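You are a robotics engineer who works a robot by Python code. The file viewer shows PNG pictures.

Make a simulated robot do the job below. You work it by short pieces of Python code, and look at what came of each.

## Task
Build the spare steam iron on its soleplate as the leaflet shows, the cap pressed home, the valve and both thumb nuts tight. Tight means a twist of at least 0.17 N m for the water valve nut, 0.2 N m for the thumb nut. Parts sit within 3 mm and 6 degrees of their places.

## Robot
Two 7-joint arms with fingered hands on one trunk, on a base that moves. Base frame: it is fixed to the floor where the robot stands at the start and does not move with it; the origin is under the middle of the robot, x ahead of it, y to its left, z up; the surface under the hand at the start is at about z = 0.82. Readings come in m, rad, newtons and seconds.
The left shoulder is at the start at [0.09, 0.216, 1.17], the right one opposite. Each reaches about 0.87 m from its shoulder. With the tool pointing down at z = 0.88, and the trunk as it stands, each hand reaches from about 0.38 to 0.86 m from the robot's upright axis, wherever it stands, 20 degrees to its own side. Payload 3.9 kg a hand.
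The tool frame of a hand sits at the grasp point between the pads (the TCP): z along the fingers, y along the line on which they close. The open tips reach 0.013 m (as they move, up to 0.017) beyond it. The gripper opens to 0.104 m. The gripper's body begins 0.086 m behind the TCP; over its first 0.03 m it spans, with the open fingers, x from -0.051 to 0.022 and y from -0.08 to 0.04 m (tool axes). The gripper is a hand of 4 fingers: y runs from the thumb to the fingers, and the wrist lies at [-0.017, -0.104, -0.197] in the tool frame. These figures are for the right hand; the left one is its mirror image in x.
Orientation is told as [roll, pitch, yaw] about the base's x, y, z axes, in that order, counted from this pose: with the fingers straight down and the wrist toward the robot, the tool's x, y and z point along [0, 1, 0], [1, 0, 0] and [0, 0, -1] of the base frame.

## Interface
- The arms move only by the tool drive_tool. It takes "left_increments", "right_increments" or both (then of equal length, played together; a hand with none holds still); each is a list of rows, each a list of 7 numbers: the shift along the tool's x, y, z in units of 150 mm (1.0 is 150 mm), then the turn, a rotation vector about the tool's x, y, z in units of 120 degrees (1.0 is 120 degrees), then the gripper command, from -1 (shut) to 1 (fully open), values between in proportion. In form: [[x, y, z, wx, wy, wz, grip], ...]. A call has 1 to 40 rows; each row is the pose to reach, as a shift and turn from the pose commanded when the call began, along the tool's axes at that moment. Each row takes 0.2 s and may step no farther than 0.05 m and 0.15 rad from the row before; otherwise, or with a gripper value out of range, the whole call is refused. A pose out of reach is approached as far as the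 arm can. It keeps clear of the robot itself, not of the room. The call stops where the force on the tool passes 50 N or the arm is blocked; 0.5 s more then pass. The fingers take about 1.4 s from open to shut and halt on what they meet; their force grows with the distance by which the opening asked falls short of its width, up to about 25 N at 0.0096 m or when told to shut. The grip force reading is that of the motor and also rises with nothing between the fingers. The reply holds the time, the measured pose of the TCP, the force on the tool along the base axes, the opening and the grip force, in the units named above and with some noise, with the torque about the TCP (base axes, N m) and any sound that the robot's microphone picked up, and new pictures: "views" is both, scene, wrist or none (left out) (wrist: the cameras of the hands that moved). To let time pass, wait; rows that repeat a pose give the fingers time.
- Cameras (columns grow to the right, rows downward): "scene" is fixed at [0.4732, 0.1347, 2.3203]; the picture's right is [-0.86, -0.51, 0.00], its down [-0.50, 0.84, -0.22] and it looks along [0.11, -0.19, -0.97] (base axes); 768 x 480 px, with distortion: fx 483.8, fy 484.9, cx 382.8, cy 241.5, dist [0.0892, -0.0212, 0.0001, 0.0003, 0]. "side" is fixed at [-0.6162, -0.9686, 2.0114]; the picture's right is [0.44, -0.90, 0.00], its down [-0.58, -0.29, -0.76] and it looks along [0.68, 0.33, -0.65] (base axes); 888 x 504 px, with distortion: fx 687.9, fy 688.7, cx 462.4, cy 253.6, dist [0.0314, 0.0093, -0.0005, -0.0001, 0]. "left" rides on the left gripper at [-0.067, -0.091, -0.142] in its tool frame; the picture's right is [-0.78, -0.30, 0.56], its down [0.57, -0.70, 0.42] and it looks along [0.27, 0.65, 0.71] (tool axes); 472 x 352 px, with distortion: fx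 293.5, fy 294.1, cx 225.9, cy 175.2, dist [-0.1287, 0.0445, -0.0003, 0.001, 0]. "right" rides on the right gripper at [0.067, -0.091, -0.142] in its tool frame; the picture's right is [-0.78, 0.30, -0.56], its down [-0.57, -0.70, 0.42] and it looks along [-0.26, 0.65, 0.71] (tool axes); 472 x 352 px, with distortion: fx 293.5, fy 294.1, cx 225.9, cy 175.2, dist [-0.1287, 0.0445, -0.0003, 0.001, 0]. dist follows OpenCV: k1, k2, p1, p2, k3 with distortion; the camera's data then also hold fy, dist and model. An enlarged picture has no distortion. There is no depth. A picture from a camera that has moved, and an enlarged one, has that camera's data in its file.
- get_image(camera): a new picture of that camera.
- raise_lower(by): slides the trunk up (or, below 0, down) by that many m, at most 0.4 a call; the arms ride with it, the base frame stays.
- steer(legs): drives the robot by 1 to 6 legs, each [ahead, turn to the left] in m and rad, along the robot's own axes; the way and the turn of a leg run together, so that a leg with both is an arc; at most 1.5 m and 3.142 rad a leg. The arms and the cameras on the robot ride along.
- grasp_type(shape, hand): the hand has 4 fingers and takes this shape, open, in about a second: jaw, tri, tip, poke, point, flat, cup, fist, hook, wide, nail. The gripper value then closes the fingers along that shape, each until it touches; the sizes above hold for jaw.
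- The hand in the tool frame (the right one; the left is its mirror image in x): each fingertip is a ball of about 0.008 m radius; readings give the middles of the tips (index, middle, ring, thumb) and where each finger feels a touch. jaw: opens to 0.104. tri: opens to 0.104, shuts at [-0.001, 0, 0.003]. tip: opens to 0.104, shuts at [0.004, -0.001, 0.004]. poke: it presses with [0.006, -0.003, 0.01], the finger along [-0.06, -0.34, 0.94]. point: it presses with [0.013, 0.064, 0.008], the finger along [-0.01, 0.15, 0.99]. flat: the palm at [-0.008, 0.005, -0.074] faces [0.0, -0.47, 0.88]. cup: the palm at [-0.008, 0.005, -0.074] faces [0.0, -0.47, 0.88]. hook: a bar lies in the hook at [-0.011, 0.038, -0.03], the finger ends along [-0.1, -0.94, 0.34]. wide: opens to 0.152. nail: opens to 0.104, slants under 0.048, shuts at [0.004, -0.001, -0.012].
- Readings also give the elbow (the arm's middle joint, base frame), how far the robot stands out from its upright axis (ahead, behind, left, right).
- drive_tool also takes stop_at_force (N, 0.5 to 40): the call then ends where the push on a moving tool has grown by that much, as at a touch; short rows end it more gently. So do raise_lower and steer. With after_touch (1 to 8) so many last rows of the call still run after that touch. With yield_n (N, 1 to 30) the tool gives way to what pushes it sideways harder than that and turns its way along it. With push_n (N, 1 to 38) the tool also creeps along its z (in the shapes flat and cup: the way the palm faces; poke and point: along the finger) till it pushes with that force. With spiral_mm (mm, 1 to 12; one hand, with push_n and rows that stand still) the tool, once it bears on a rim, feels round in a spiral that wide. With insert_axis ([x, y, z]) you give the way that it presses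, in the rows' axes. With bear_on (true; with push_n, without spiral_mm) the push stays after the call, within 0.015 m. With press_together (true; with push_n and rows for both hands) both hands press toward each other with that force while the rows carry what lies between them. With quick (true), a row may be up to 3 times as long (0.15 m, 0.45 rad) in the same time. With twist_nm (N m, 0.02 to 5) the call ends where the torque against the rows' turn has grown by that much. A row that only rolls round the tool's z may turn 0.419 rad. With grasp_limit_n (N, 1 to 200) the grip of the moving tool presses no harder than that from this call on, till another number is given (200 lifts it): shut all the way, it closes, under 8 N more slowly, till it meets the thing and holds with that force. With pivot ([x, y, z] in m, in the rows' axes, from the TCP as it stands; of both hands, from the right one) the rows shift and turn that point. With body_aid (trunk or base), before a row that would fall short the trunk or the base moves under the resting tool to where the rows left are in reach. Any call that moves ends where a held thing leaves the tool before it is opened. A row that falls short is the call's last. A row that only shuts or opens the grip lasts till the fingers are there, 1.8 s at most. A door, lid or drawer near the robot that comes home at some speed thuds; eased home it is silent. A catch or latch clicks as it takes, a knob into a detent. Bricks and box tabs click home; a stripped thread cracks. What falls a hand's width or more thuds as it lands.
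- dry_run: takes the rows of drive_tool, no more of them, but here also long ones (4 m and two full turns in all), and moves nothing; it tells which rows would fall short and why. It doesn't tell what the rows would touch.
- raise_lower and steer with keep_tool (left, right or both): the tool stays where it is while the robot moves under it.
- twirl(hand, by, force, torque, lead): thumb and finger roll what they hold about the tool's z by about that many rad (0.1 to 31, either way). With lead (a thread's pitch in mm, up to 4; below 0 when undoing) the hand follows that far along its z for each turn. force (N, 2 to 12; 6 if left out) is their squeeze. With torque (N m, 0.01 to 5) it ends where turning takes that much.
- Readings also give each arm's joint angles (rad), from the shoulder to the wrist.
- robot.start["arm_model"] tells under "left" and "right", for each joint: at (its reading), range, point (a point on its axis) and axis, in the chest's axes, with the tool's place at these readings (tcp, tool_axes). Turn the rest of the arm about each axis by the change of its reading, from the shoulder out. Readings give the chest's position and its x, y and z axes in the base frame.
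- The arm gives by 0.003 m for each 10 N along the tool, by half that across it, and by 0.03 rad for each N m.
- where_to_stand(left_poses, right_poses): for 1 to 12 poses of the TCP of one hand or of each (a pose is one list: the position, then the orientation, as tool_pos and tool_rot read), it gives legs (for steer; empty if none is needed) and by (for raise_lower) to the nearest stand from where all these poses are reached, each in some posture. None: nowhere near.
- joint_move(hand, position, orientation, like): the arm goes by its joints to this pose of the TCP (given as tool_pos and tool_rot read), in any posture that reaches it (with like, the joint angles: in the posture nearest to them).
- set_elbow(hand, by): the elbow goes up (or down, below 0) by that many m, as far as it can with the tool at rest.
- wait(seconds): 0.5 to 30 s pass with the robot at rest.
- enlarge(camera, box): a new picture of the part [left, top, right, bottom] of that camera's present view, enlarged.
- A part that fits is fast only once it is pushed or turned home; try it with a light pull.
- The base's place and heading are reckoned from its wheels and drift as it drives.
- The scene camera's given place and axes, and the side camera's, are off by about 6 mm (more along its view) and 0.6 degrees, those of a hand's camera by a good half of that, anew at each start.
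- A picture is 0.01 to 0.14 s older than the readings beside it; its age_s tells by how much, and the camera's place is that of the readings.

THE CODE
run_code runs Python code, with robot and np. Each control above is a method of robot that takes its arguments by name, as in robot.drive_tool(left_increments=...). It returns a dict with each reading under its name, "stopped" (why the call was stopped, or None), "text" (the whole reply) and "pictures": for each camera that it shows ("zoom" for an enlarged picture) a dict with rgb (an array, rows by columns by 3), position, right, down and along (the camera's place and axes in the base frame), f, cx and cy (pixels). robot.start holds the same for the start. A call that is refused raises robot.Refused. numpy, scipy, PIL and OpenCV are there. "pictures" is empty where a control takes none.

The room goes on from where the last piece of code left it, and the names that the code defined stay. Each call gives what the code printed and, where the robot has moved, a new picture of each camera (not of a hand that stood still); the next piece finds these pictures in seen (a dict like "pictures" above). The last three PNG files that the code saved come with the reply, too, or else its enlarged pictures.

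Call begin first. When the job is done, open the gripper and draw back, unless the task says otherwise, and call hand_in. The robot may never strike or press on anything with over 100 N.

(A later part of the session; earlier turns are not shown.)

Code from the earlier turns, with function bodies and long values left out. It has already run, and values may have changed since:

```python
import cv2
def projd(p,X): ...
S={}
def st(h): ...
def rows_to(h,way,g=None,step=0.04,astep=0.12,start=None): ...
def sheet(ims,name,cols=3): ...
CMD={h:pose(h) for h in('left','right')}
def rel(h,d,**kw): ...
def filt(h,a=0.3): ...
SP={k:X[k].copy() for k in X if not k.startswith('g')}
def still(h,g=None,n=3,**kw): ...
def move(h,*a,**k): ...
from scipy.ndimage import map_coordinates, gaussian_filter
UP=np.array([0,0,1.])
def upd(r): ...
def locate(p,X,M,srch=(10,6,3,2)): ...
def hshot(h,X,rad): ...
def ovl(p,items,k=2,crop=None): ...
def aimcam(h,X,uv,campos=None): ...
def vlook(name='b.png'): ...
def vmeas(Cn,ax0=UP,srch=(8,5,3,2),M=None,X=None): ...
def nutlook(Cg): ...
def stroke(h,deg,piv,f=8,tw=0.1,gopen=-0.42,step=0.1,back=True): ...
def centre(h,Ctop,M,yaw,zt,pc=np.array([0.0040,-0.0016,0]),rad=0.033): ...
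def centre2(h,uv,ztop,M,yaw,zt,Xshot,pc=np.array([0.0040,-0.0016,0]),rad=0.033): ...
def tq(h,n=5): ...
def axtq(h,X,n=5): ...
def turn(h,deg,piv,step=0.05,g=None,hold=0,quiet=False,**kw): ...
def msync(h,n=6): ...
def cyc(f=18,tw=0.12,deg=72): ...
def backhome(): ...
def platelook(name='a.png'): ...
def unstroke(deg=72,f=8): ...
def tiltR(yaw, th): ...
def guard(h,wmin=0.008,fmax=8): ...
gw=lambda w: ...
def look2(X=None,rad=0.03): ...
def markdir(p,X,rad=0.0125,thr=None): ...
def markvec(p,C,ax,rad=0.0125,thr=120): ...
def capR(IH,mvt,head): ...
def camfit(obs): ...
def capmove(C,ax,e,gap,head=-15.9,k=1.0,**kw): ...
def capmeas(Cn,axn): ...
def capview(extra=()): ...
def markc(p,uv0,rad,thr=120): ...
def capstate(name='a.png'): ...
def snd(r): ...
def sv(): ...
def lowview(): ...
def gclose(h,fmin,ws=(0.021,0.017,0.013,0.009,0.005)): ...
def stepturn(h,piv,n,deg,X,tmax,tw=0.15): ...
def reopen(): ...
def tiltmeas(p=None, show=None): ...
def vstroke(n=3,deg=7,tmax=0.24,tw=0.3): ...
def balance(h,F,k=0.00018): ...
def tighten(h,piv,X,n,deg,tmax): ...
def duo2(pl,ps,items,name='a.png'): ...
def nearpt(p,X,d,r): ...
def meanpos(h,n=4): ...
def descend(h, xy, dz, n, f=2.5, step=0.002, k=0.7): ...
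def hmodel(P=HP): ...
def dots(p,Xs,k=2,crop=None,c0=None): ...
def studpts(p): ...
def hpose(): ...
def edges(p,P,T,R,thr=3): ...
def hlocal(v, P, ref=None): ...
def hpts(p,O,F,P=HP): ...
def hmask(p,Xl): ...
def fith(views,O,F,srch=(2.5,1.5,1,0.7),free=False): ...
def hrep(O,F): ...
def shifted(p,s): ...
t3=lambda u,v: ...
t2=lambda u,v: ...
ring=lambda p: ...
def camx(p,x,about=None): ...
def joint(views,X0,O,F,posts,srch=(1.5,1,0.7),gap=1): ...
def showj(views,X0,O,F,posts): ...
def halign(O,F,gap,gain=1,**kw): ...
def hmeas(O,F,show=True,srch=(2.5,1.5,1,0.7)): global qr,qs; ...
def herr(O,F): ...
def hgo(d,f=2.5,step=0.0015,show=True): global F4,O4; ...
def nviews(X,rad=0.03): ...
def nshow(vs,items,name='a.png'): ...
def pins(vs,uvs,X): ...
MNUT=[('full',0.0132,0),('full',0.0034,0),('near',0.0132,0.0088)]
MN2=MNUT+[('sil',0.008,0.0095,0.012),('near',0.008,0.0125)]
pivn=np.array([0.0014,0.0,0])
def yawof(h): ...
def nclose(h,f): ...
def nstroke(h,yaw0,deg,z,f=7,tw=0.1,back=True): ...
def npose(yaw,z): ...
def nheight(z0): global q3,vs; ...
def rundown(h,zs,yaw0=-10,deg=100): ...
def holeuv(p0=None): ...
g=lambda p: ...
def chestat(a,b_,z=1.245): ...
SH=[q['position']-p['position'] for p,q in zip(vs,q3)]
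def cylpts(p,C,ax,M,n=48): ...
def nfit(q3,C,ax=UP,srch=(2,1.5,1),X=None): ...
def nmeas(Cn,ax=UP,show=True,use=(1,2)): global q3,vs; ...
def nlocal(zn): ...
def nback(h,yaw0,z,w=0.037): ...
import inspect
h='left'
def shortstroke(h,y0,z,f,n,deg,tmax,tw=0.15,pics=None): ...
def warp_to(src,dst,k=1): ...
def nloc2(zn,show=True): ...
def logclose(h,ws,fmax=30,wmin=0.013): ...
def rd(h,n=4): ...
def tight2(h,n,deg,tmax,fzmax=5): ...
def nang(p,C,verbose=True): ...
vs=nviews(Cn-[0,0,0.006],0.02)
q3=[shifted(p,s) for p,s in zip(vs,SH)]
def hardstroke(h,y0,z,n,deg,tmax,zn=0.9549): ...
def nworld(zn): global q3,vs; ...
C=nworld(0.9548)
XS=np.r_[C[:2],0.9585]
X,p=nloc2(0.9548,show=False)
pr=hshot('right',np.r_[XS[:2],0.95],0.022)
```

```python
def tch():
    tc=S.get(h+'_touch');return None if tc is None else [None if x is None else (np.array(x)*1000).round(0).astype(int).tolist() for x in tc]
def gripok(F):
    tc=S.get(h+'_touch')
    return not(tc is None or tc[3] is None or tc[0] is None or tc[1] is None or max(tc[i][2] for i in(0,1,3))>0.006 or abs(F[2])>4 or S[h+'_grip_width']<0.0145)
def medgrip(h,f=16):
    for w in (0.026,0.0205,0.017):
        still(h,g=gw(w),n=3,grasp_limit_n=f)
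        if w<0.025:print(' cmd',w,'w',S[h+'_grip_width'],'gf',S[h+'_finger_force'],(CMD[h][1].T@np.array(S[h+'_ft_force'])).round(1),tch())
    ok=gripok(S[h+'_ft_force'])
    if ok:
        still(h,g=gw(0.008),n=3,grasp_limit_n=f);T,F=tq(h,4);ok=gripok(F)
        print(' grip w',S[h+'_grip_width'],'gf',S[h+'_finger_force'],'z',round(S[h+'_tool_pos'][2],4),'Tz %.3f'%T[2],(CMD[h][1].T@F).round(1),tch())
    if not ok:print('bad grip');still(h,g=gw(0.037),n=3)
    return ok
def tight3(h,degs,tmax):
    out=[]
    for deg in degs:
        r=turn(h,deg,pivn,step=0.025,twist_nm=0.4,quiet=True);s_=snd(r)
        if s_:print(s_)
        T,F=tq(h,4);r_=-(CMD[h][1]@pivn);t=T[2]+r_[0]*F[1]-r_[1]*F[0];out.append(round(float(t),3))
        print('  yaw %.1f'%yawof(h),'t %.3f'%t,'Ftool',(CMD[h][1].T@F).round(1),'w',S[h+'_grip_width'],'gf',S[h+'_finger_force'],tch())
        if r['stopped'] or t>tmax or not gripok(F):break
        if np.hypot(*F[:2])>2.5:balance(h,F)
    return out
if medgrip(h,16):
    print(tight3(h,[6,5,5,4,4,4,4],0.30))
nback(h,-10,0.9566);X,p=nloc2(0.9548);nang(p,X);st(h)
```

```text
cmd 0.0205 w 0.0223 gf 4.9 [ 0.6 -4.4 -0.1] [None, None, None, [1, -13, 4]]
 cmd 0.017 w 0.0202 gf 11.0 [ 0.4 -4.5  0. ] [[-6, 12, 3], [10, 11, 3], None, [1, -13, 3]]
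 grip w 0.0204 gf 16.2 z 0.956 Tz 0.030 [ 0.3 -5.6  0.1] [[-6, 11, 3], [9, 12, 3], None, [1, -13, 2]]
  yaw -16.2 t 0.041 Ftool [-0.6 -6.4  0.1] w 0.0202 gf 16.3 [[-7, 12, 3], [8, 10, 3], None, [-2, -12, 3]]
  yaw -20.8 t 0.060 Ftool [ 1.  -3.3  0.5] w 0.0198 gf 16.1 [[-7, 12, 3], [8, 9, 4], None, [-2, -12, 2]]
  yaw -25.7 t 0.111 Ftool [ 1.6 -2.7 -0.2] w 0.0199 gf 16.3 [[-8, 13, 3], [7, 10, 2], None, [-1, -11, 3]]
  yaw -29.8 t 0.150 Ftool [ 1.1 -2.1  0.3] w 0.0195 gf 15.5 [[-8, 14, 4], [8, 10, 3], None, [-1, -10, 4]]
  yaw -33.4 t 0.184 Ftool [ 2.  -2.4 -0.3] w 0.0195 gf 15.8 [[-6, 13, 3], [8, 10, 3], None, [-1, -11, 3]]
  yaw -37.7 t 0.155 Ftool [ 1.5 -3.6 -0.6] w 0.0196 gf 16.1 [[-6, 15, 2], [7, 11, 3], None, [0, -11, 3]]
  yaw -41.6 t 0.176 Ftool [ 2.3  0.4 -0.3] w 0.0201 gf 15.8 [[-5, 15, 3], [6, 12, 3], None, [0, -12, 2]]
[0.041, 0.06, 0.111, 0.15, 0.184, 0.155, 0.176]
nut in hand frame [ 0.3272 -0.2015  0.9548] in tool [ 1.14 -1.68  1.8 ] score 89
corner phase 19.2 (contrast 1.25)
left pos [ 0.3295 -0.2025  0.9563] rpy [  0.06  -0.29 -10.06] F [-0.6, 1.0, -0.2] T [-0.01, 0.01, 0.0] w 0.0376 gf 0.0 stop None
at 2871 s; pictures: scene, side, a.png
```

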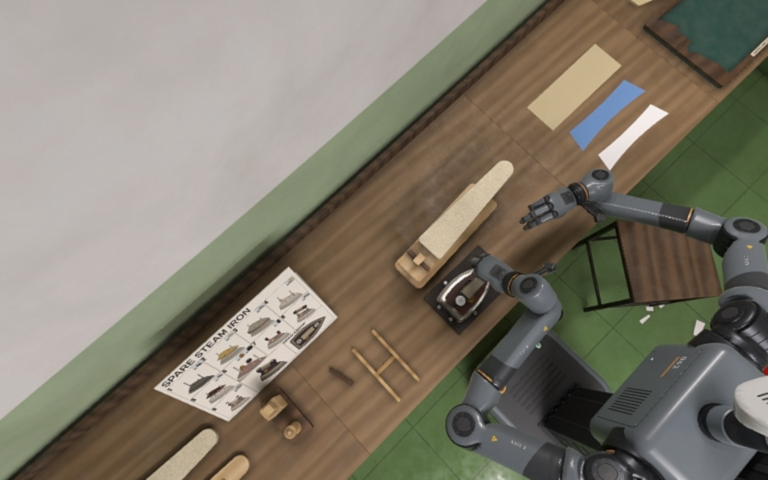

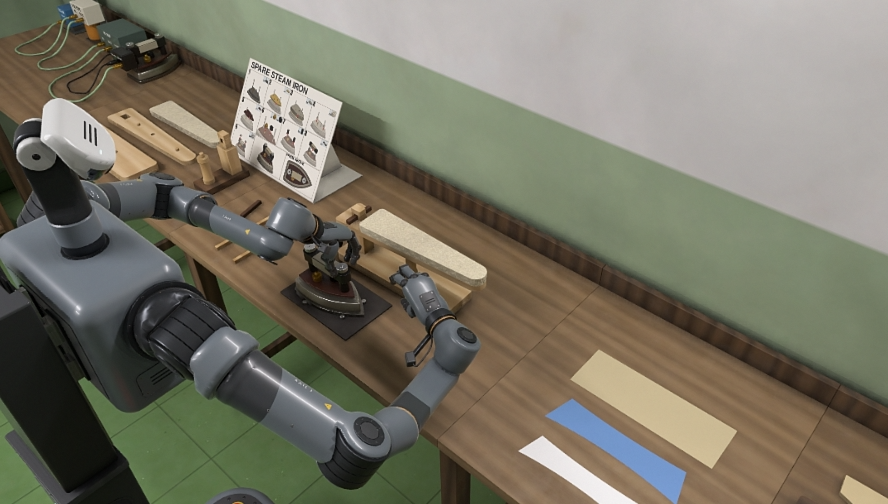

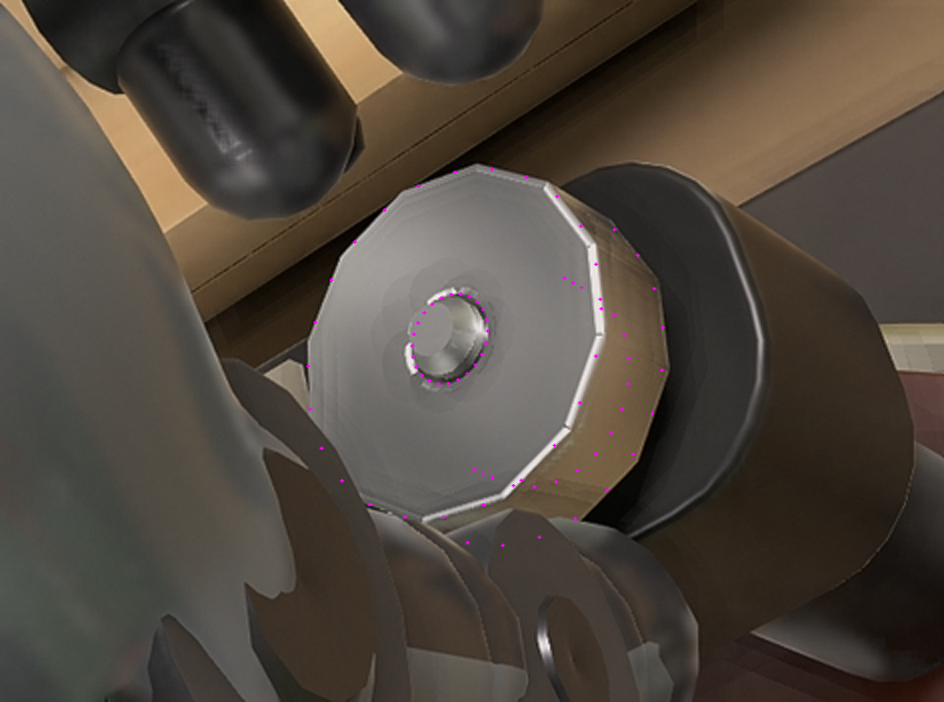

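```python
pivn=np.array([0.0014,0.0016,0])
XH=np.r_[X[:2],0]
def prep(h,y0,z,zn,tol=0.7,n=3):
    global XH
    for i in range(n):
        nback(h,y0+12,z);turn(h,12,pivn,step=0.04,quiet=True)
        X,p=nloc2(zn,show=False);e=X[:2]-(CMD[h][0]+CMD[h][1]@pivn)[:2]
        print('  err mm',(e*1000).round(1),'z read',round(S[h+'_tool_pos'][2],4))
        if np.linalg.norm(e)<tol/1000:break
        if i<n-1:XH=np.r_[XH[:2]+0.8*e,0]
    return X,p
def tcentre():
    tc=S.get(h+'_touch')
    if tc is None or any(tc[i] is None for i in(0,1,3)):return None
    P=np.array([tc[i][:2] for i in(0,1,3)]);c=np.linalg.solve(2*(P[1:]-P[0]),(P[1:]**2).sum(1)-(P[0]**2).sum());return (c*1000).round(1)
X,p=prep(h,-10,0.9565,0.9548);ph0=nang(p,X)
ok=medgrip(h,16);print(tcentre())
```

```text
nut in hand frame [ 0.3272 -0.2022  0.9548] in tool [0.66 1.78 1.7 ] score 86
  err mm [ 0.1 -0.8] z read 0.9565
nut in hand frame [ 0.3299 -0.2006  0.9548] in tool [3.37 3.95 1.7 ] score 82
  err mm [2.7 1.5] z read 0.9568
nut in hand frame [ 0.3292 -0.2013  0.9548] in tool [0.97 1.57 1.7 ] score 90
  err mm [-0.1 -0.4] z read 0.956
corner phase 18.2 (contrast 1.26)
 cmd 0.0205 w 0.0223 gf 5.8 [ 0.8 -2.6  0.2] [[-6, 12, 3], [9, 11, 3], None, [-1, -11, 4]]
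 cmd 0.017 w 0.0201 gf 10.3 [-0.1 -1.7 -0.3] [[-6, 12, 3], [9, 10, 3], None, [0, -12, 4]]
 grip w 0.0198 gf 16.3 z 0.9558 Tz -0.023 [ 0.6 -3.2 -0.2] [[-6, 12, 3], [10, 11, 3], None, [0, -12, 4]]
[0.9 1.2]
at 2886 s; pictures: scene, left, side, 3568_zoom.png, 3573_zoom.png, 3577_zoom.png
```

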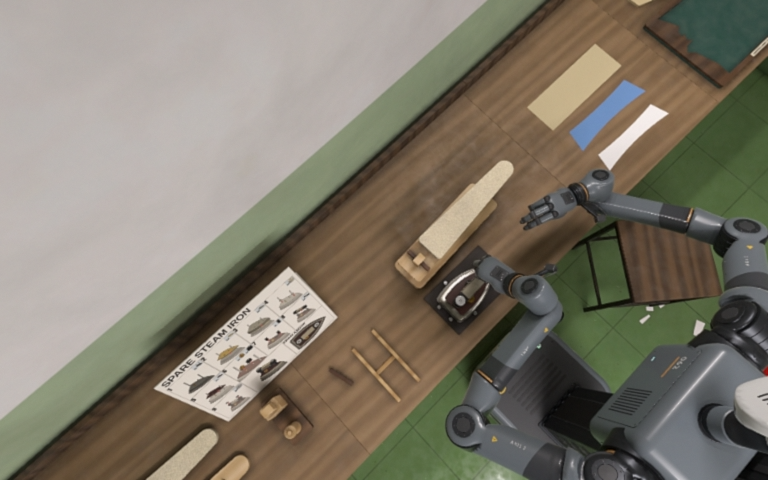

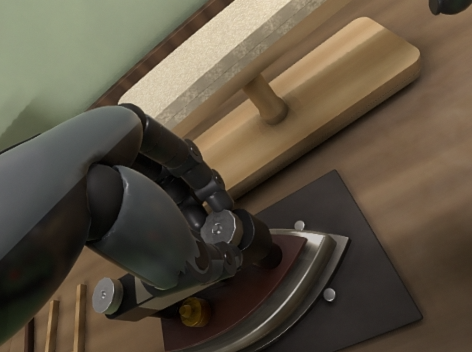

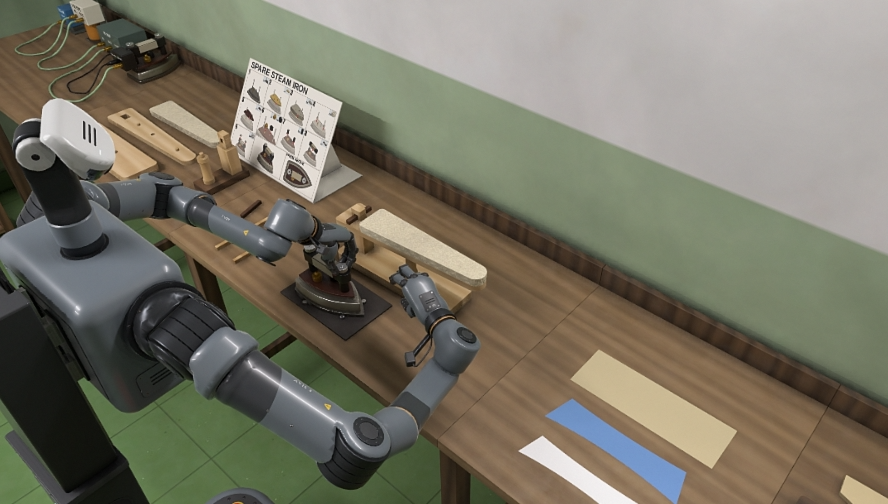

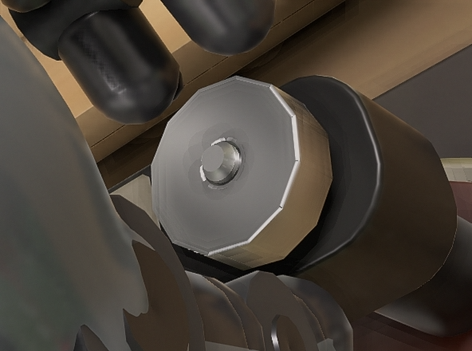

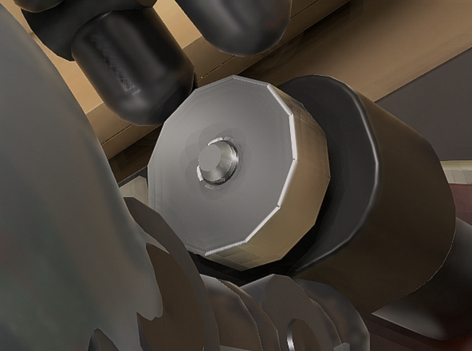

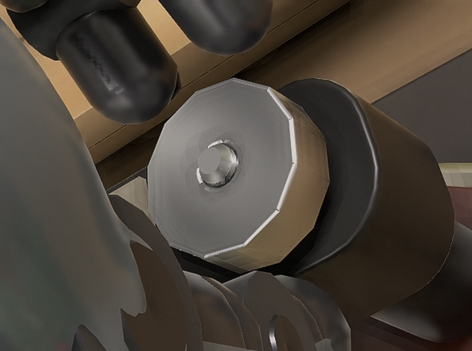

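```python
still(h,g=gw(0.005),n=3,grasp_limit_n=200);T,F=tq(h,3)
print('w',S[h+'_grip_width'],'gf',S[h+'_finger_force'],'Tz %.3f'%T[2],(CMD[h][1].T@F).round(1),tch(),tcentre())
def tight3(h,degs,tmax):
    out=[]
    for deg in degs:
        r=turn(h,deg,pivn,step=0.03,twist_nm=0.4,quiet=True);s_=snd(r);t1=S[h+'_torque'][2]
        if s_:print(s_)
        T,F=tq(h,3);r_=-(CMD[h][1]@pivn);t=T[2]+r_[0]*F[1]-r_[1]*F[0];out.append(round(float(t),3))
        print('  yaw %.1f'%yawof(h),'t %.3f (first %.2f)'%(t,t1),'Ftool',(CMD[h][1].T@F).round(1),'w',S[h+'_grip_width'],'gf',S[h+'_finger_force'],tch(),tcentre())
        if r['stopped'] or t>tmax or not gripok(F):break
        if np.hypot(*F[:2])>3.5:balance(h,F)
    return out
if gripok(F):print(tight3(h,[6,6,5,5,5,5],0.31))
nback(h,-10,0.9566);X,p=nloc2(0.9548);nang(p,X);st(h)
```

```text
w 0.0181 gf 24.3 Tz -0.077 [ 1.2 -3.5  0.1] [[-6, 13, 2], [8, 10, 3], None, [-1, -12, 2]] [-1.1  1.3]
  yaw -15.8 t -0.019 (first 0.01) Ftool [ 1.8 -1.7  0.1] w 0.0179 gf 25.1 [[-7, 13, 5], [9, 11, 3], None, [-1, -11, 3]] [-0.1  2. ]
  yaw -21.6 t 0.061 (first 0.06) Ftool [ 2.7 -1.4  0.1] w 0.0179 gf 24.9 [[-7, 14, 4], [8, 10, 2], None, [-2, -11, 2]] [-2.   2.2]
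  yaw -26.7 t 0.110 (first 0.11) Ftool [ 2.8 -1.9  0. ] w 0.0178 gf 25.5 [[-8, 14, 4], [7, 9, 2], None, [-2, -10, 2]] [-3.1  2.4]
  yaw -31.5 t 0.212 (first 0.23) Ftool [ 3.1 -2.3 -0.1] w 0.0176 gf 24.9 [[-8, 13, 4], [8, 9, 2], None, [0, -11, 2]] [-2.8  1.8]
  yaw -36.4 t 0.129 (first 0.15) Ftool [ 2.3 -0.7 -0.6] w 0.015 gf 24.9 [[-8, 15, 3], [8, 8, 4], None, [0, -10, 2]] [-3.7  2.5]
  yaw -41.4 t 0.211 (first 0.24) Ftool [ 3.9 -2.1  0. ] w 0.0148 gf 25.2 [[-8, 15, 3], [8, 8, 5], None, [0, -10, 1]] [-4.   2.9]
[-0.019, 0.061, 0.11, 0.212, 0.129, 0.211]
nut in hand frame [ 0.3287 -0.2012  0.9548] in tool [0.95 1.   1.8 ] score 85
corner phase 11.8 (contrast 1.28)
left pos [ 0.3281 -0.2018  0.9573] rpy [ -0.11  -0.29 -10.06] F [-1.8, -0.1, -0.5] T [0.0, 0.01, -0.01] w 0.0362 gf 0.0 stop None
at 2903 s; pictures: scene, left, side, a.png
```

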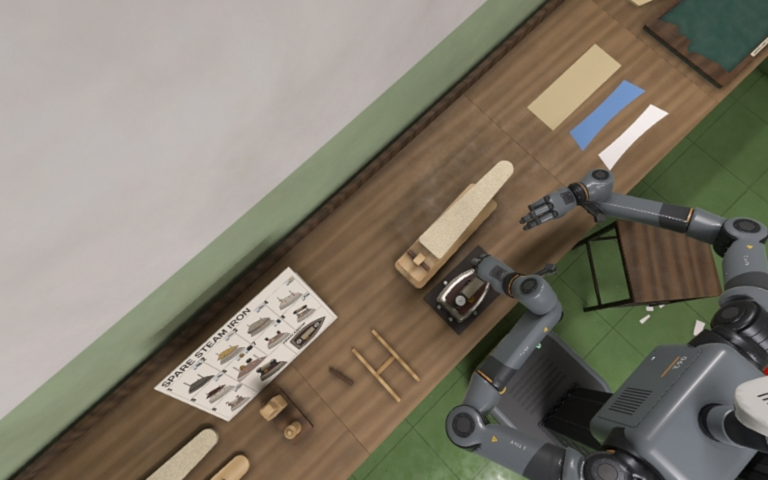

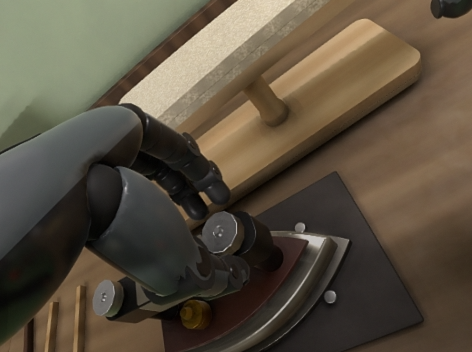

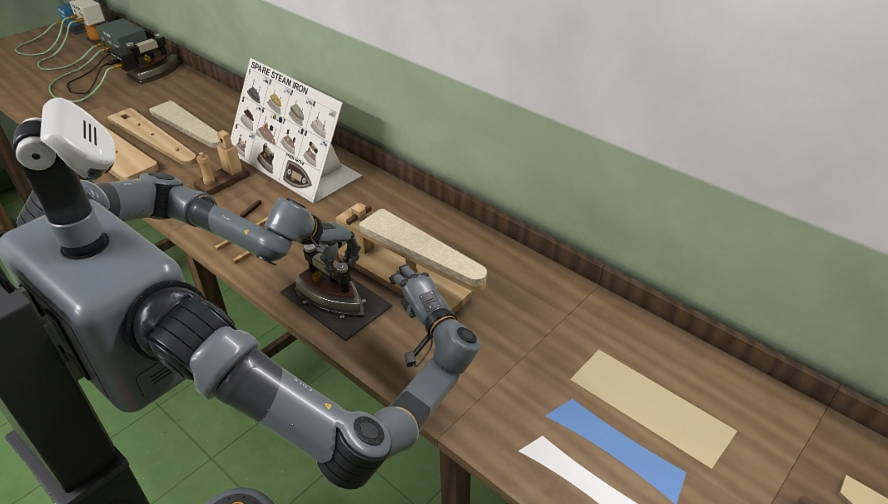

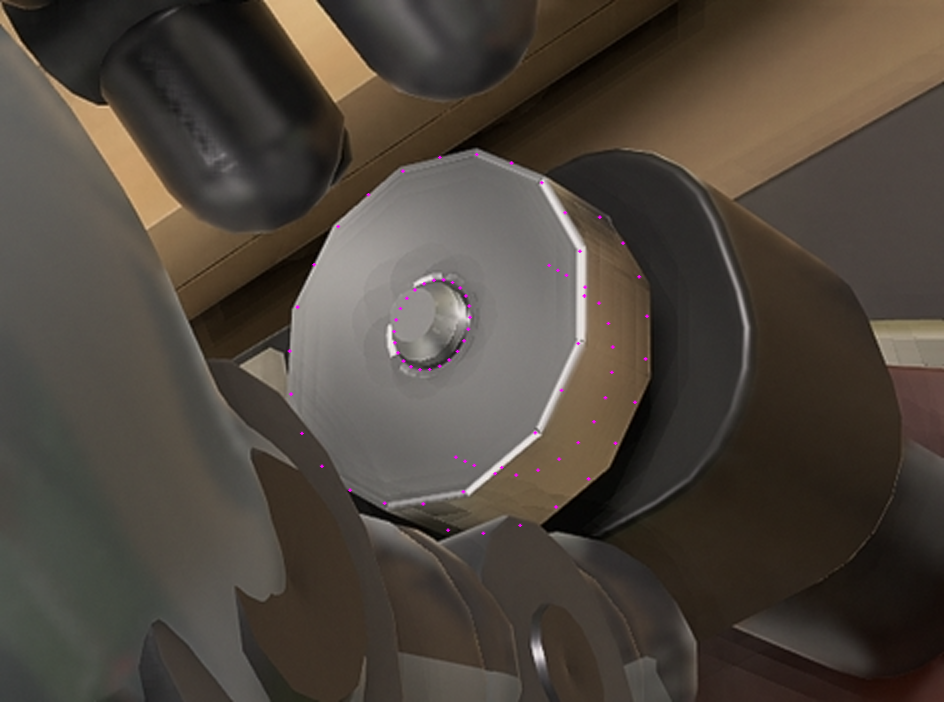

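```python
XHF=XH.copy();XSF=XS.copy();SHF=[s.copy() for s in SH]
rel(h,[0,0,0.035]);st(h)
XS=SP['R'].copy();XH=np.r_[XS[:2]+[0.003,0.001],0]
move(h,*npose(-10,0.9905),stop_at_force=5);st(h)
C=nworld(0.9557)
X,p=nloc2(0.9557,show=False)
sheet([ovl(p,[(X,UP,MN2)],2,(630,700)),ovl(q3[1],[(C,UP,MN2)],3,(630,700)),ovl(q3[2],[(C,UP,MN2)],2,(630,700))],'a.png',3)
print(S["left joints allow a turn about the tool's z of"], S['left_joint angles'])
```

```text
left pos [ 0.327  -0.2024  0.9902] rpy [ -0.11  -0.29 -10.17] F [0.2, 0.9, 0.1] T [-0.01, 0.0, -0.01] w 0.0362 gf 0.0 stop None
off by [-0.2253  3.5335 -2.4   ]
left pos [ 0.3554 -0.0905  0.9881] rpy [ -0.11  -0.29 -10.06] F [0.0, -0.2, 0.5] T [-0.01, -0.04, 0.0] w 0.0362 gf 0.1 stop None
nut by side camera [ 0.3537 -0.0947  0.9557]
nut in hand frame [ 0.3571 -0.0938  0.9557] in tool [ 0.51  1.4  34.8 ] score 88
[4.363, -1.396] [0.763, 1.004, -1.004, 2.279, 0.527, -1.513, 1.403]
at 2909 s; pictures: scene, left, side, a.png
```

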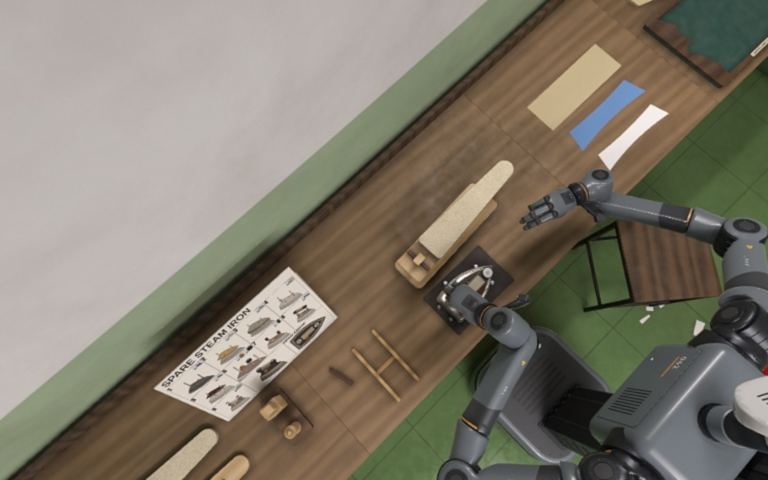

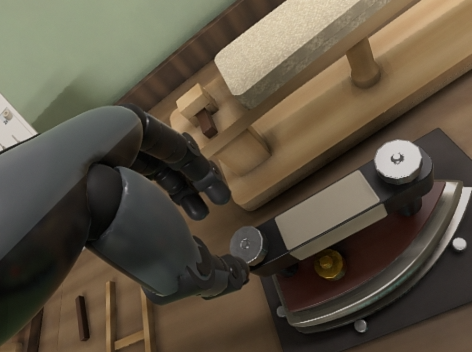

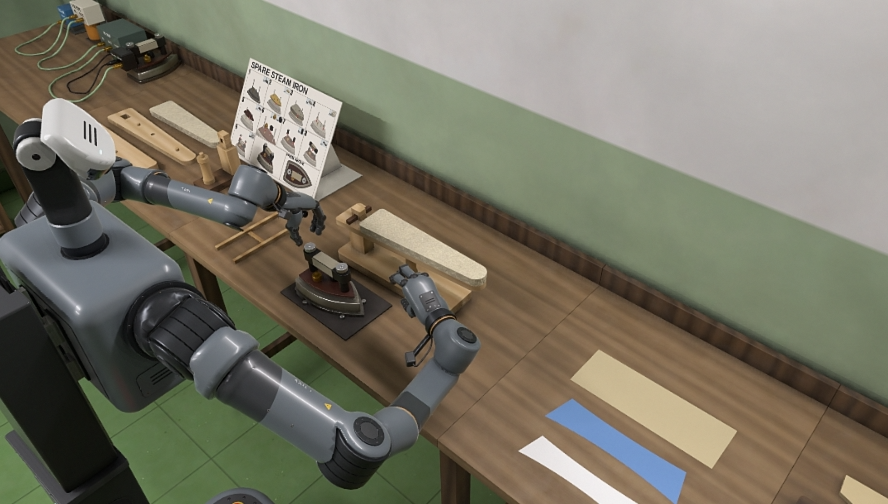

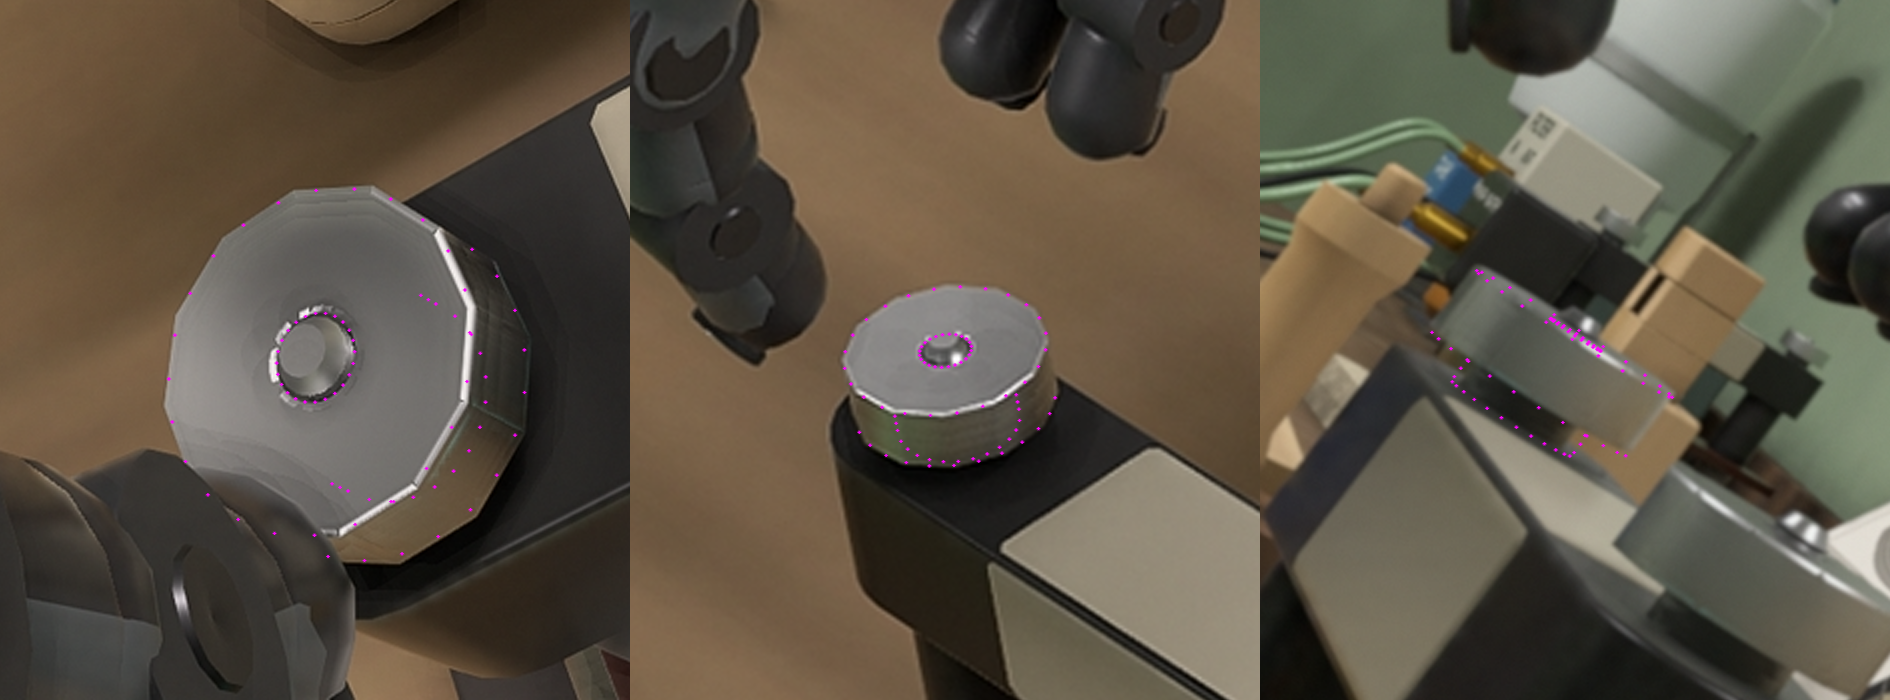

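```python
XS=np.r_[C[:2],0.9582];SP['R']=XS.copy();XH=np.r_[XS[:2]+[0.003,0.001],0]
msync(h,3)
move(h,*npose(0,0.972),stop_at_force=4);st(h)
X,p=nloc2(0.9557,show=False);XH=np.r_[X[:2],0]
move(h,*npose(0,0.9585),stop_at_force=4);st(h)
X,p=nloc2(0.9557,show=False);XH=np.r_[X[:2],0]
rows=rows_to(h,[npose(12,0.9575),npose(22,0.9575)],None,0.04,0.12,start=CMD[h]);print(robot.dry_run(left_increments=rows)['text'][:300])
pr=hshot('right',np.r_[XS[:2],0.95],0.022)
sheet([ovl(p,[(X,UP,MN2)],2),cv2.resize(pr['rgb'],None,fx=2,fy=2,interpolation=cv2.INTER_CUBIC)],'a.png',2)
```

```text
msync [ 0.3552 -0.0909  0.9879] [ -0.11  -0.29 -10.09]
left pos [ 0.3561 -0.0979  0.9715] rpy [ 0.    0.23 -0.14] F [-0.5, -0.5, -0.5] T [-0.01, 0.0, 0.02] w 0.0362 gf 0.0 stop None
nut in hand frame [ 0.3548 -0.0894  0.9557] in tool [ 5.67 -0.28 16.3 ] score 76
off by [ 1.1116 -3.9021  1.3   ]
left pos [ 0.3543 -0.0947  0.9598] rpy [ 0.    0.17 -0.14] F [-1.1, -0.1, 0.5] T [0.02, -0.01, 0.0] w 0.0362 gf 0.0 stop None
nut in hand frame [ 0.3537 -0.09    0.9557] in tool [0.84 0.52 2.8 ] score 81
every row is in reach
left fingertips at the last pose, as now bent (base frame): [[0.366, -0.125, 0.956], [0.36, -0.105, 0.956], [0.322, -0.099, 1.014], [0.312, -0.133, 0.957]]
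at 2912 s; pictures: scene, left, side, a.png
```

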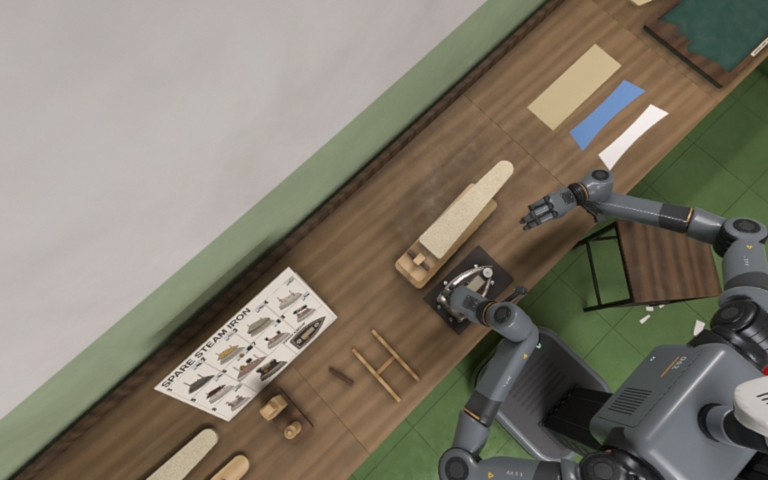

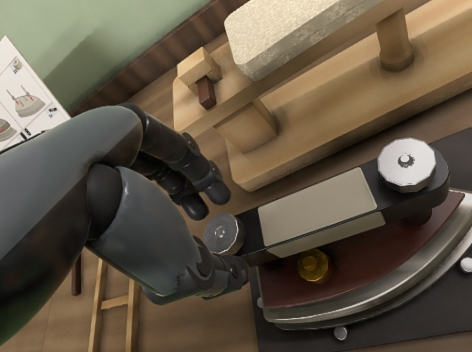

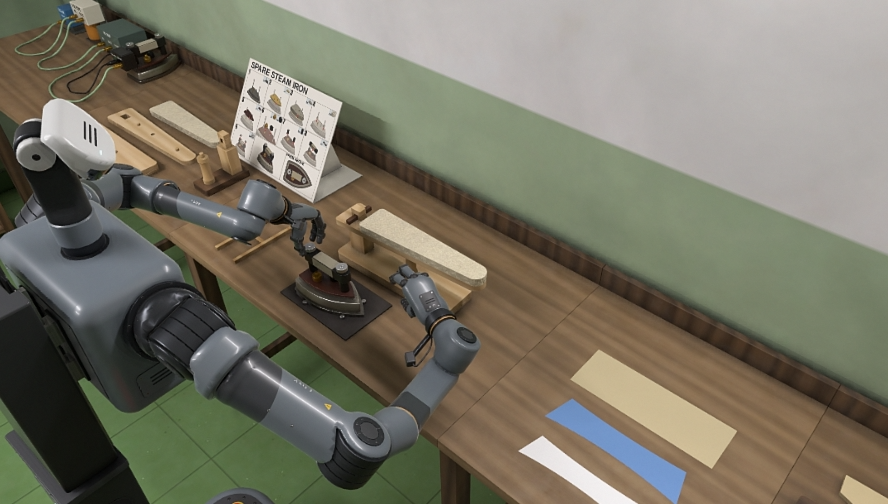

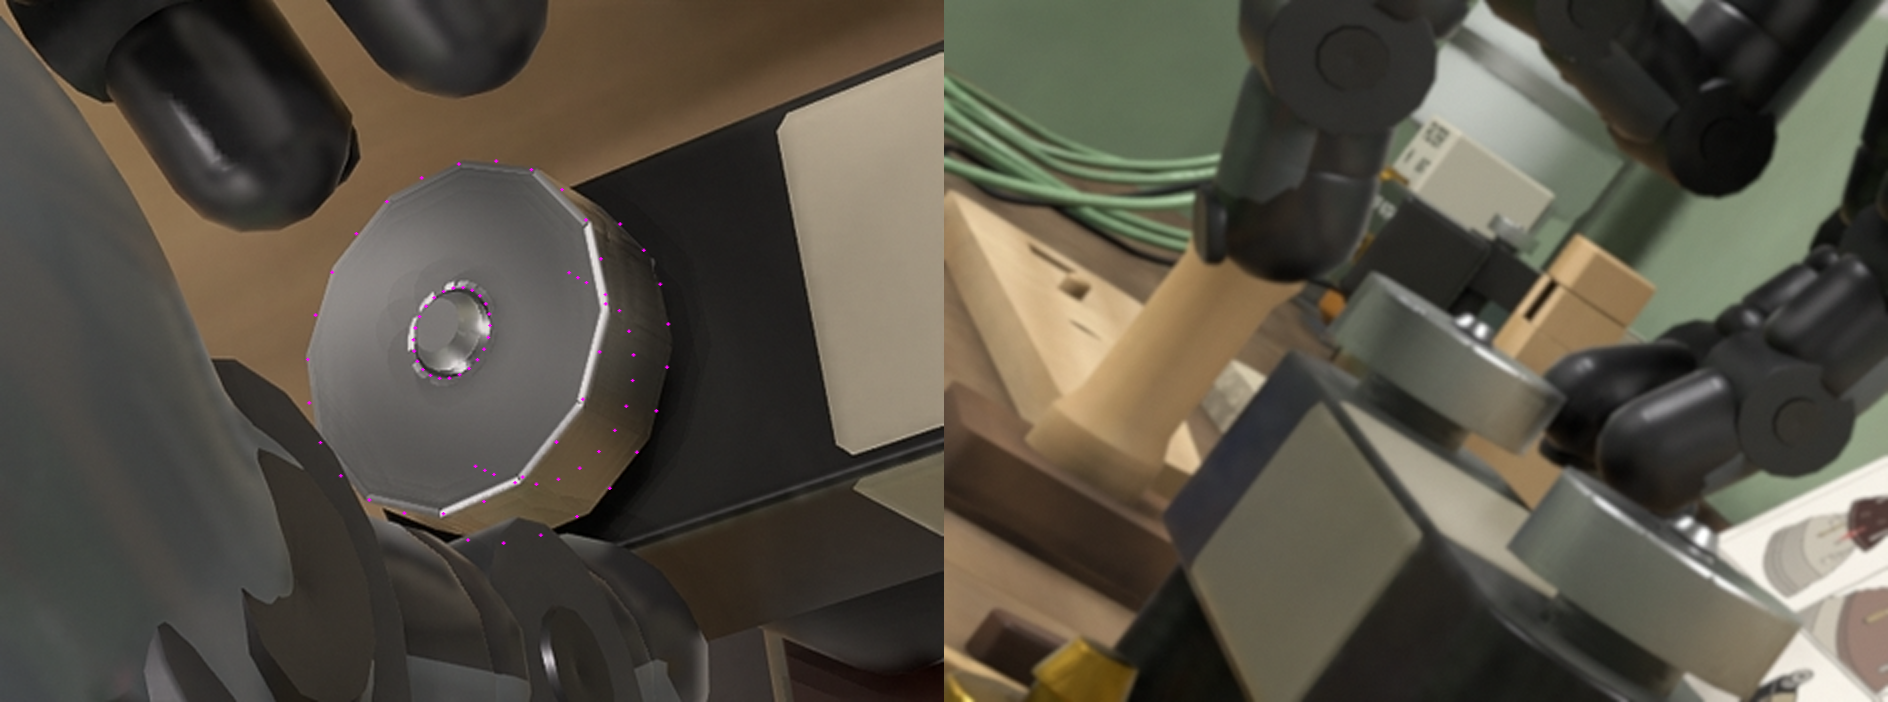

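```python
msync(h,3);XH=np.r_[(CMD[h][0]+CMD[h][1]@pivn)[:2],0]
X,p=prep(h,8,0.9572,0.9557,tol=1.0,n=2);ph=nang(p,X)
if medgrip(h,12):
    print(tight3(h,[10,10,10,10],0.17))
nback(h,8,0.9575);X,p=nloc2(0.9557);nang(p,X);st(h)
```

```text
msync [ 0.3544 -0.0947  0.9597] [ 0.    0.21 -0.14]
nut in hand frame [ 0.3572 -0.0934  0.9557] in tool [1.2  2.73 1.5 ] score 80
  err mm [ 1.1 -0. ] z read 0.9565
nut in hand frame [ 0.3562 -0.0923  0.9557] in tool [2.54 1.05 1.5 ] score 75
  err mm [-0.7  1.1] z read 0.9553
corner phase 3.5 (contrast 1.15)
 cmd 0.0205 w 0.0208 gf 2.2 [-0.9 -2.8 -1.2] [[-6, 12, 3], [7, 11, 4], None, [-1, -12, 3]]
 cmd 0.017 w 0.0199 gf 6.6 [ 0.3 -3.2  1.2] [[-7, 12, 4], [9, 11, 3], None, [-1, -13, 3]]
 grip w 0.0199 gf 12.0 z 0.9553 Tz -0.020 [ 1.2 -3.1 -0.3] [[-7, 12, 2], [9, 11, 3], None, [-1, -12, 4]]
  yaw -1.9 t 0.029 (first 0.02) Ftool [ 2.5 -2.3 -0.8] w 0.018 gf 11.9 [[-6, 13, 4], [8, 11, 3], None, [-1, -12, 3]] [-0.7  1.1]
  yaw -11.7 t 0.022 (first 0.05) Ftool [-0.  -3.2  0.2] w 0.0183 gf 12.7 [[-6, 12, 3], [8, 11, 3], None, [0, -12, 3]] [-0.2  0.9]
  yaw -22.1 t 0.017 (first 0.04) Ftool [-0.7 -2.8  0.7] w 0.0178 gf 11.6 [[-6, 13, 4], [8, 11, 3], None, [-1, -13, 3]] [-0.6  0.6]
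  yaw -31.9 t 0.009 (first 0.05) Ftool [-1.3 -2.2  0.1] w 0.0183 gf 11.9 [[-6, 13, 5], [9, 11, 3], None, [0, -13, 3]] [-0.1  0.7]
[0.029, 0.022, 0.017, 0.009]
nut in hand frame [ 0.3556 -0.0924  0.9557] in tool [2.53 0.45 1.8 ] score 74
corner phase 28.0 (contrast 1.19)
left pos [ 0.358  -0.0945  0.9568] rpy [-0.34 -0.17  8.16] F [-0.2, -0.5, 0.3] T [-0.01, -0.03, 0.0] w 0.0369 gf 0.0 stop None
at 2940 s; pictures: scene, left, side, a.png
```

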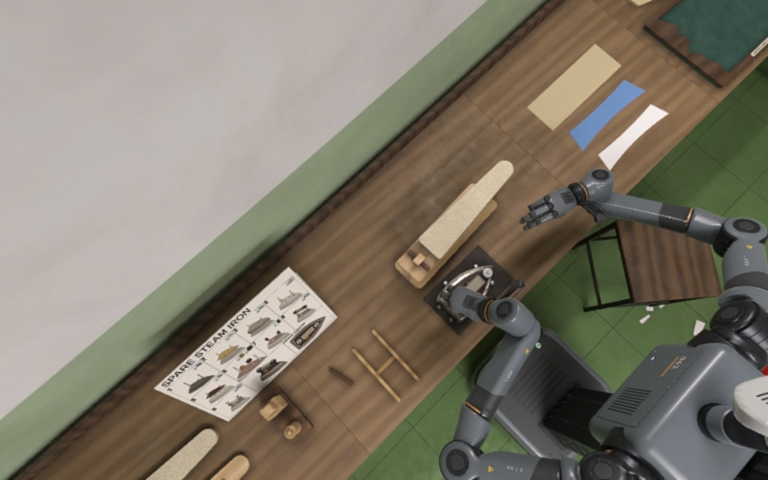

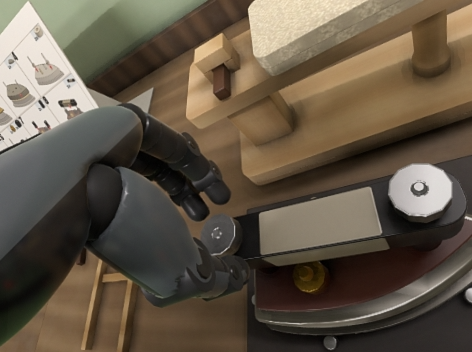

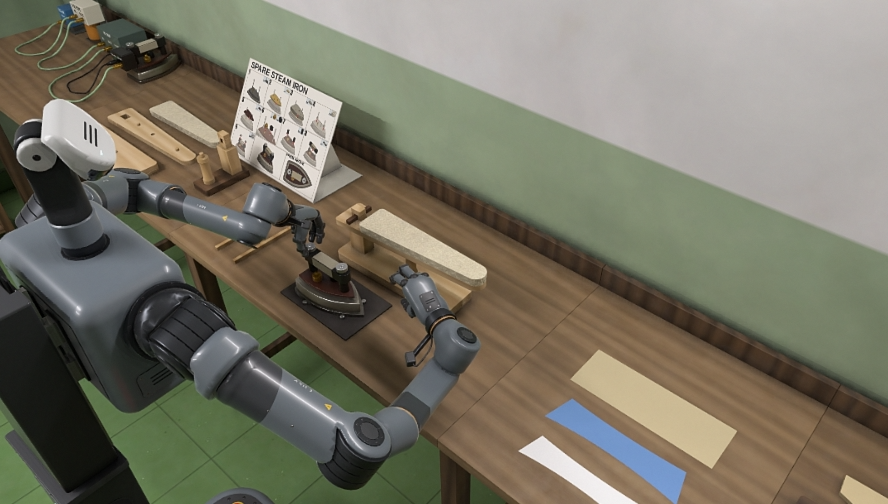

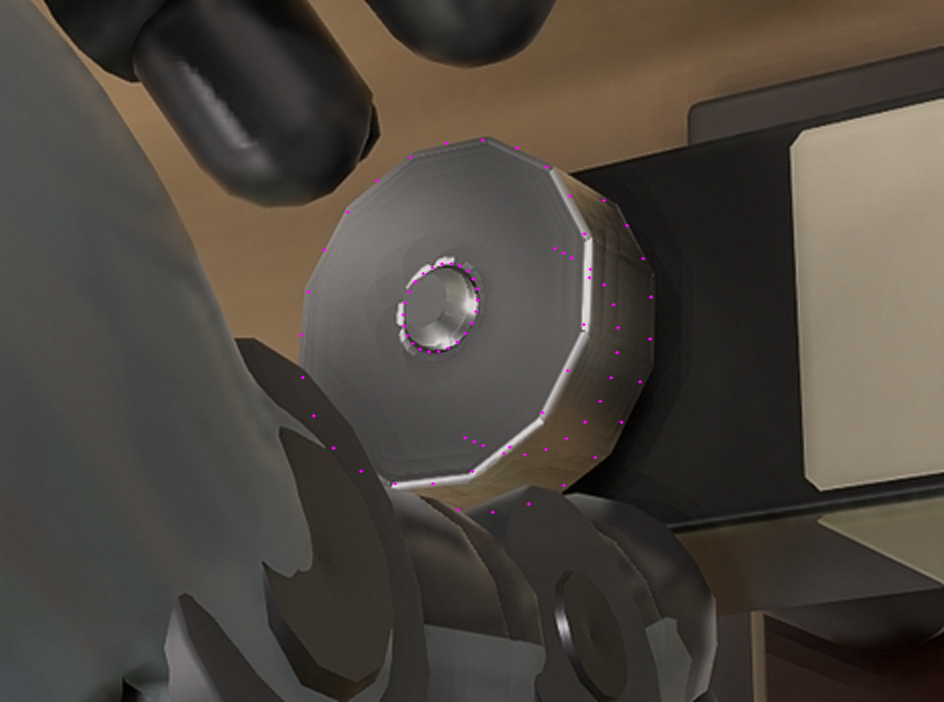

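```python
def softstrokes(n,y0,z,zn,degs,f,tmax):
    global XH
    for k in range(n):
        X,p=prep(h,y0,z,zn,tol=1.5,n=2);ph=nang(p,X)
        if not medgrip(h,f):return 'bad grip'
        o=tight3(h,degs,tmax);print('stroke',k,o)
        if len(o)<len(degs) or max(o)>tmax:break
    nback(h,y0,z);X,p=nloc2(zn);nang(p,X)
XH=np.r_[XH[:2]+[-0.0006,0.0005],0]
print(softstrokes(3,8,0.9575,0.9555,[14,14,14],12,0.14))
```

```text
nut in hand frame [ 0.3561 -0.0931  0.9555] in tool [1.17 1.33 2.  ] score 77
  err mm [-0.2 -0.3] z read 0.9582
corner phase 28.2 (contrast 1.17)
 cmd 0.0205 w 0.0221 gf 5.2 [-0.3 -0.9  0. ] [[-6, 13, 4], [6, 13, 3], None, [0, -12, 2]]
 cmd 0.017 w 0.0196 gf 7.9 [ 0.6 -2.6 -0.3] [[-7, 12, 4], [7, 10, 4], None, [0, -12, 3]]
 grip w 0.0199 gf 11.9 z 0.9573 Tz -0.005 [ 0.1 -1.9 -0.3] [[-6, 13, 4], [7, 11, 3], None, [0, -11, 3]]
  yaw -6.0 t 0.013 (first 0.03) Ftool [ 1.3 -3.7 -0.4] w 0.0191 gf 12.5 [[-5, 14, 3], [6, 12, 4], None, [0, -11, 3]] [-1.   1.8]
  yaw -19.7 t 0.030 (first 0.04) Ftool [0.6 0.4 0.1] w 0.0206 gf 10.7 [[-5, 14, 4], [7, 12, 2], None, [0, -11, 3]] [-1.3  1.7]
  yaw -33.9 t 0.039 (first 0.06) Ftool [ 1.   0.5 -0.6] w 0.0209 gf 11.8 [[-5, 15, 5], [8, 13, 3], None, [1, -10, 3]] [-0.2  2.6]
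stroke 0 [0.013, 0.03, 0.039]
nut in hand frame [ 0.357  -0.0935  0.9555] in tool [0.73 2.14 2.  ] score 74
  err mm [ 0.6 -0.6] z read 0.9571
corner phase 18.2 (contrast 1.15)
 cmd 0.0205 w 0.02 gf 2.8 [ 0.8 -1.4 -0.4] [[-5, 14, 4], [6, 13, 4], None, [2, -11, 3]]
 cmd 0.017 w 0.0192 gf 8.4 [-0.5 -1.5 -0.4] [[-5, 14, 3], [7, 13, 3], None, [1, -10, 3]]
 grip w 0.0197 gf 11.4 z 0.9564 Tz -0.007 [-0.4 -1.6 -0.1] [[-5, 14, 4], [6, 12, 3], None, [0, -11, 4]]
  yaw -6.0 t 0.036 (first 0.04) Ftool [ 0.  -0.6 -0.4] w 0.0191 gf 12.6 [[-5, 14, 4], [8, 12, 3], None, [1, -10, 3]] [0.2 2.1]
  yaw -19.7 t 0.066 (first 0.03) Ftool [ 0.2 -0.3 -0.2] w 0.0193 gf 11.9 [[-5, 13, 4], [8, 13, 2], None, [1, -11, 2]] [1. 2.]
  yaw -33.9 t 0.038 (first 0.07) Ftool [ 0.3 -1.  -0.6] w 0.0195 gf 12.3 [[-5, 15, 4], [7, 12, 3], None, [2, -11, 3]] [-0.9  1.8]
stroke 1 [0.036, 0.066, 0.038]
nut in hand frame [ 0.3568 -0.0925  0.9555] in tool [1.66 2.11 2.  ] score 79
  err mm [0.5 0.3] z read 0.9566
corner phase 8.5 (contrast 1.16)
 cmd 0.0205 w 0.0217 gf 2.8 [-0.7 -0.1  0.4] [[-5, 13, 4], [7, 12, 4], None, [1, -11, 3]]
 cmd 0.017 w 0.02 gf 4.9 [ 0.9 -0.8  1. ] [[-6, 13, 4], [7, 13, 4], None, [0, -11, 3]]
 grip w 0.02 gf 8.9 z 0.9566 Tz 0.010 [-0.1 -0.6 -0.4] [[-5, 13, 3], [7, 13, 3], None, [1, -11, 4]]
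  yaw -6.0 t 0.082 (first 0.05) Ftool [ 0.2 -0.7 -0.9] w 0.0202 gf 12.5 [[-5, 13, 4], [9, 13, 5], None, [1, -11, 2]] [1.8 2.1]
  yaw -19.8 t 0.081 (first 0.12) Ftool [ 1.  -0.3 -0.4] w 0.0189 gf 12.0 [[-4, 14, 4], [9, 13, 4], None, [1, -11, 3]] [1.9 2. ]
  yaw -34.1 t 0.085 (first 0.13) Ftool [-0.2 -1.   0.1] w 0.0196 gf 12.0 [[-7, 12, 4], [10, 11, 4], None, [1, -12, 3]] [1.4 1.4]
stroke 2 [0.082, 0.081, 0.085]
nut in hand frame [ 0.3566 -0.0914  0.9555] in tool [2.78 2.03 2.  ] score 71
corner phase 6.5 (contrast 1.20)
None
at 3003 s; pictures: scene, side, a.png
```

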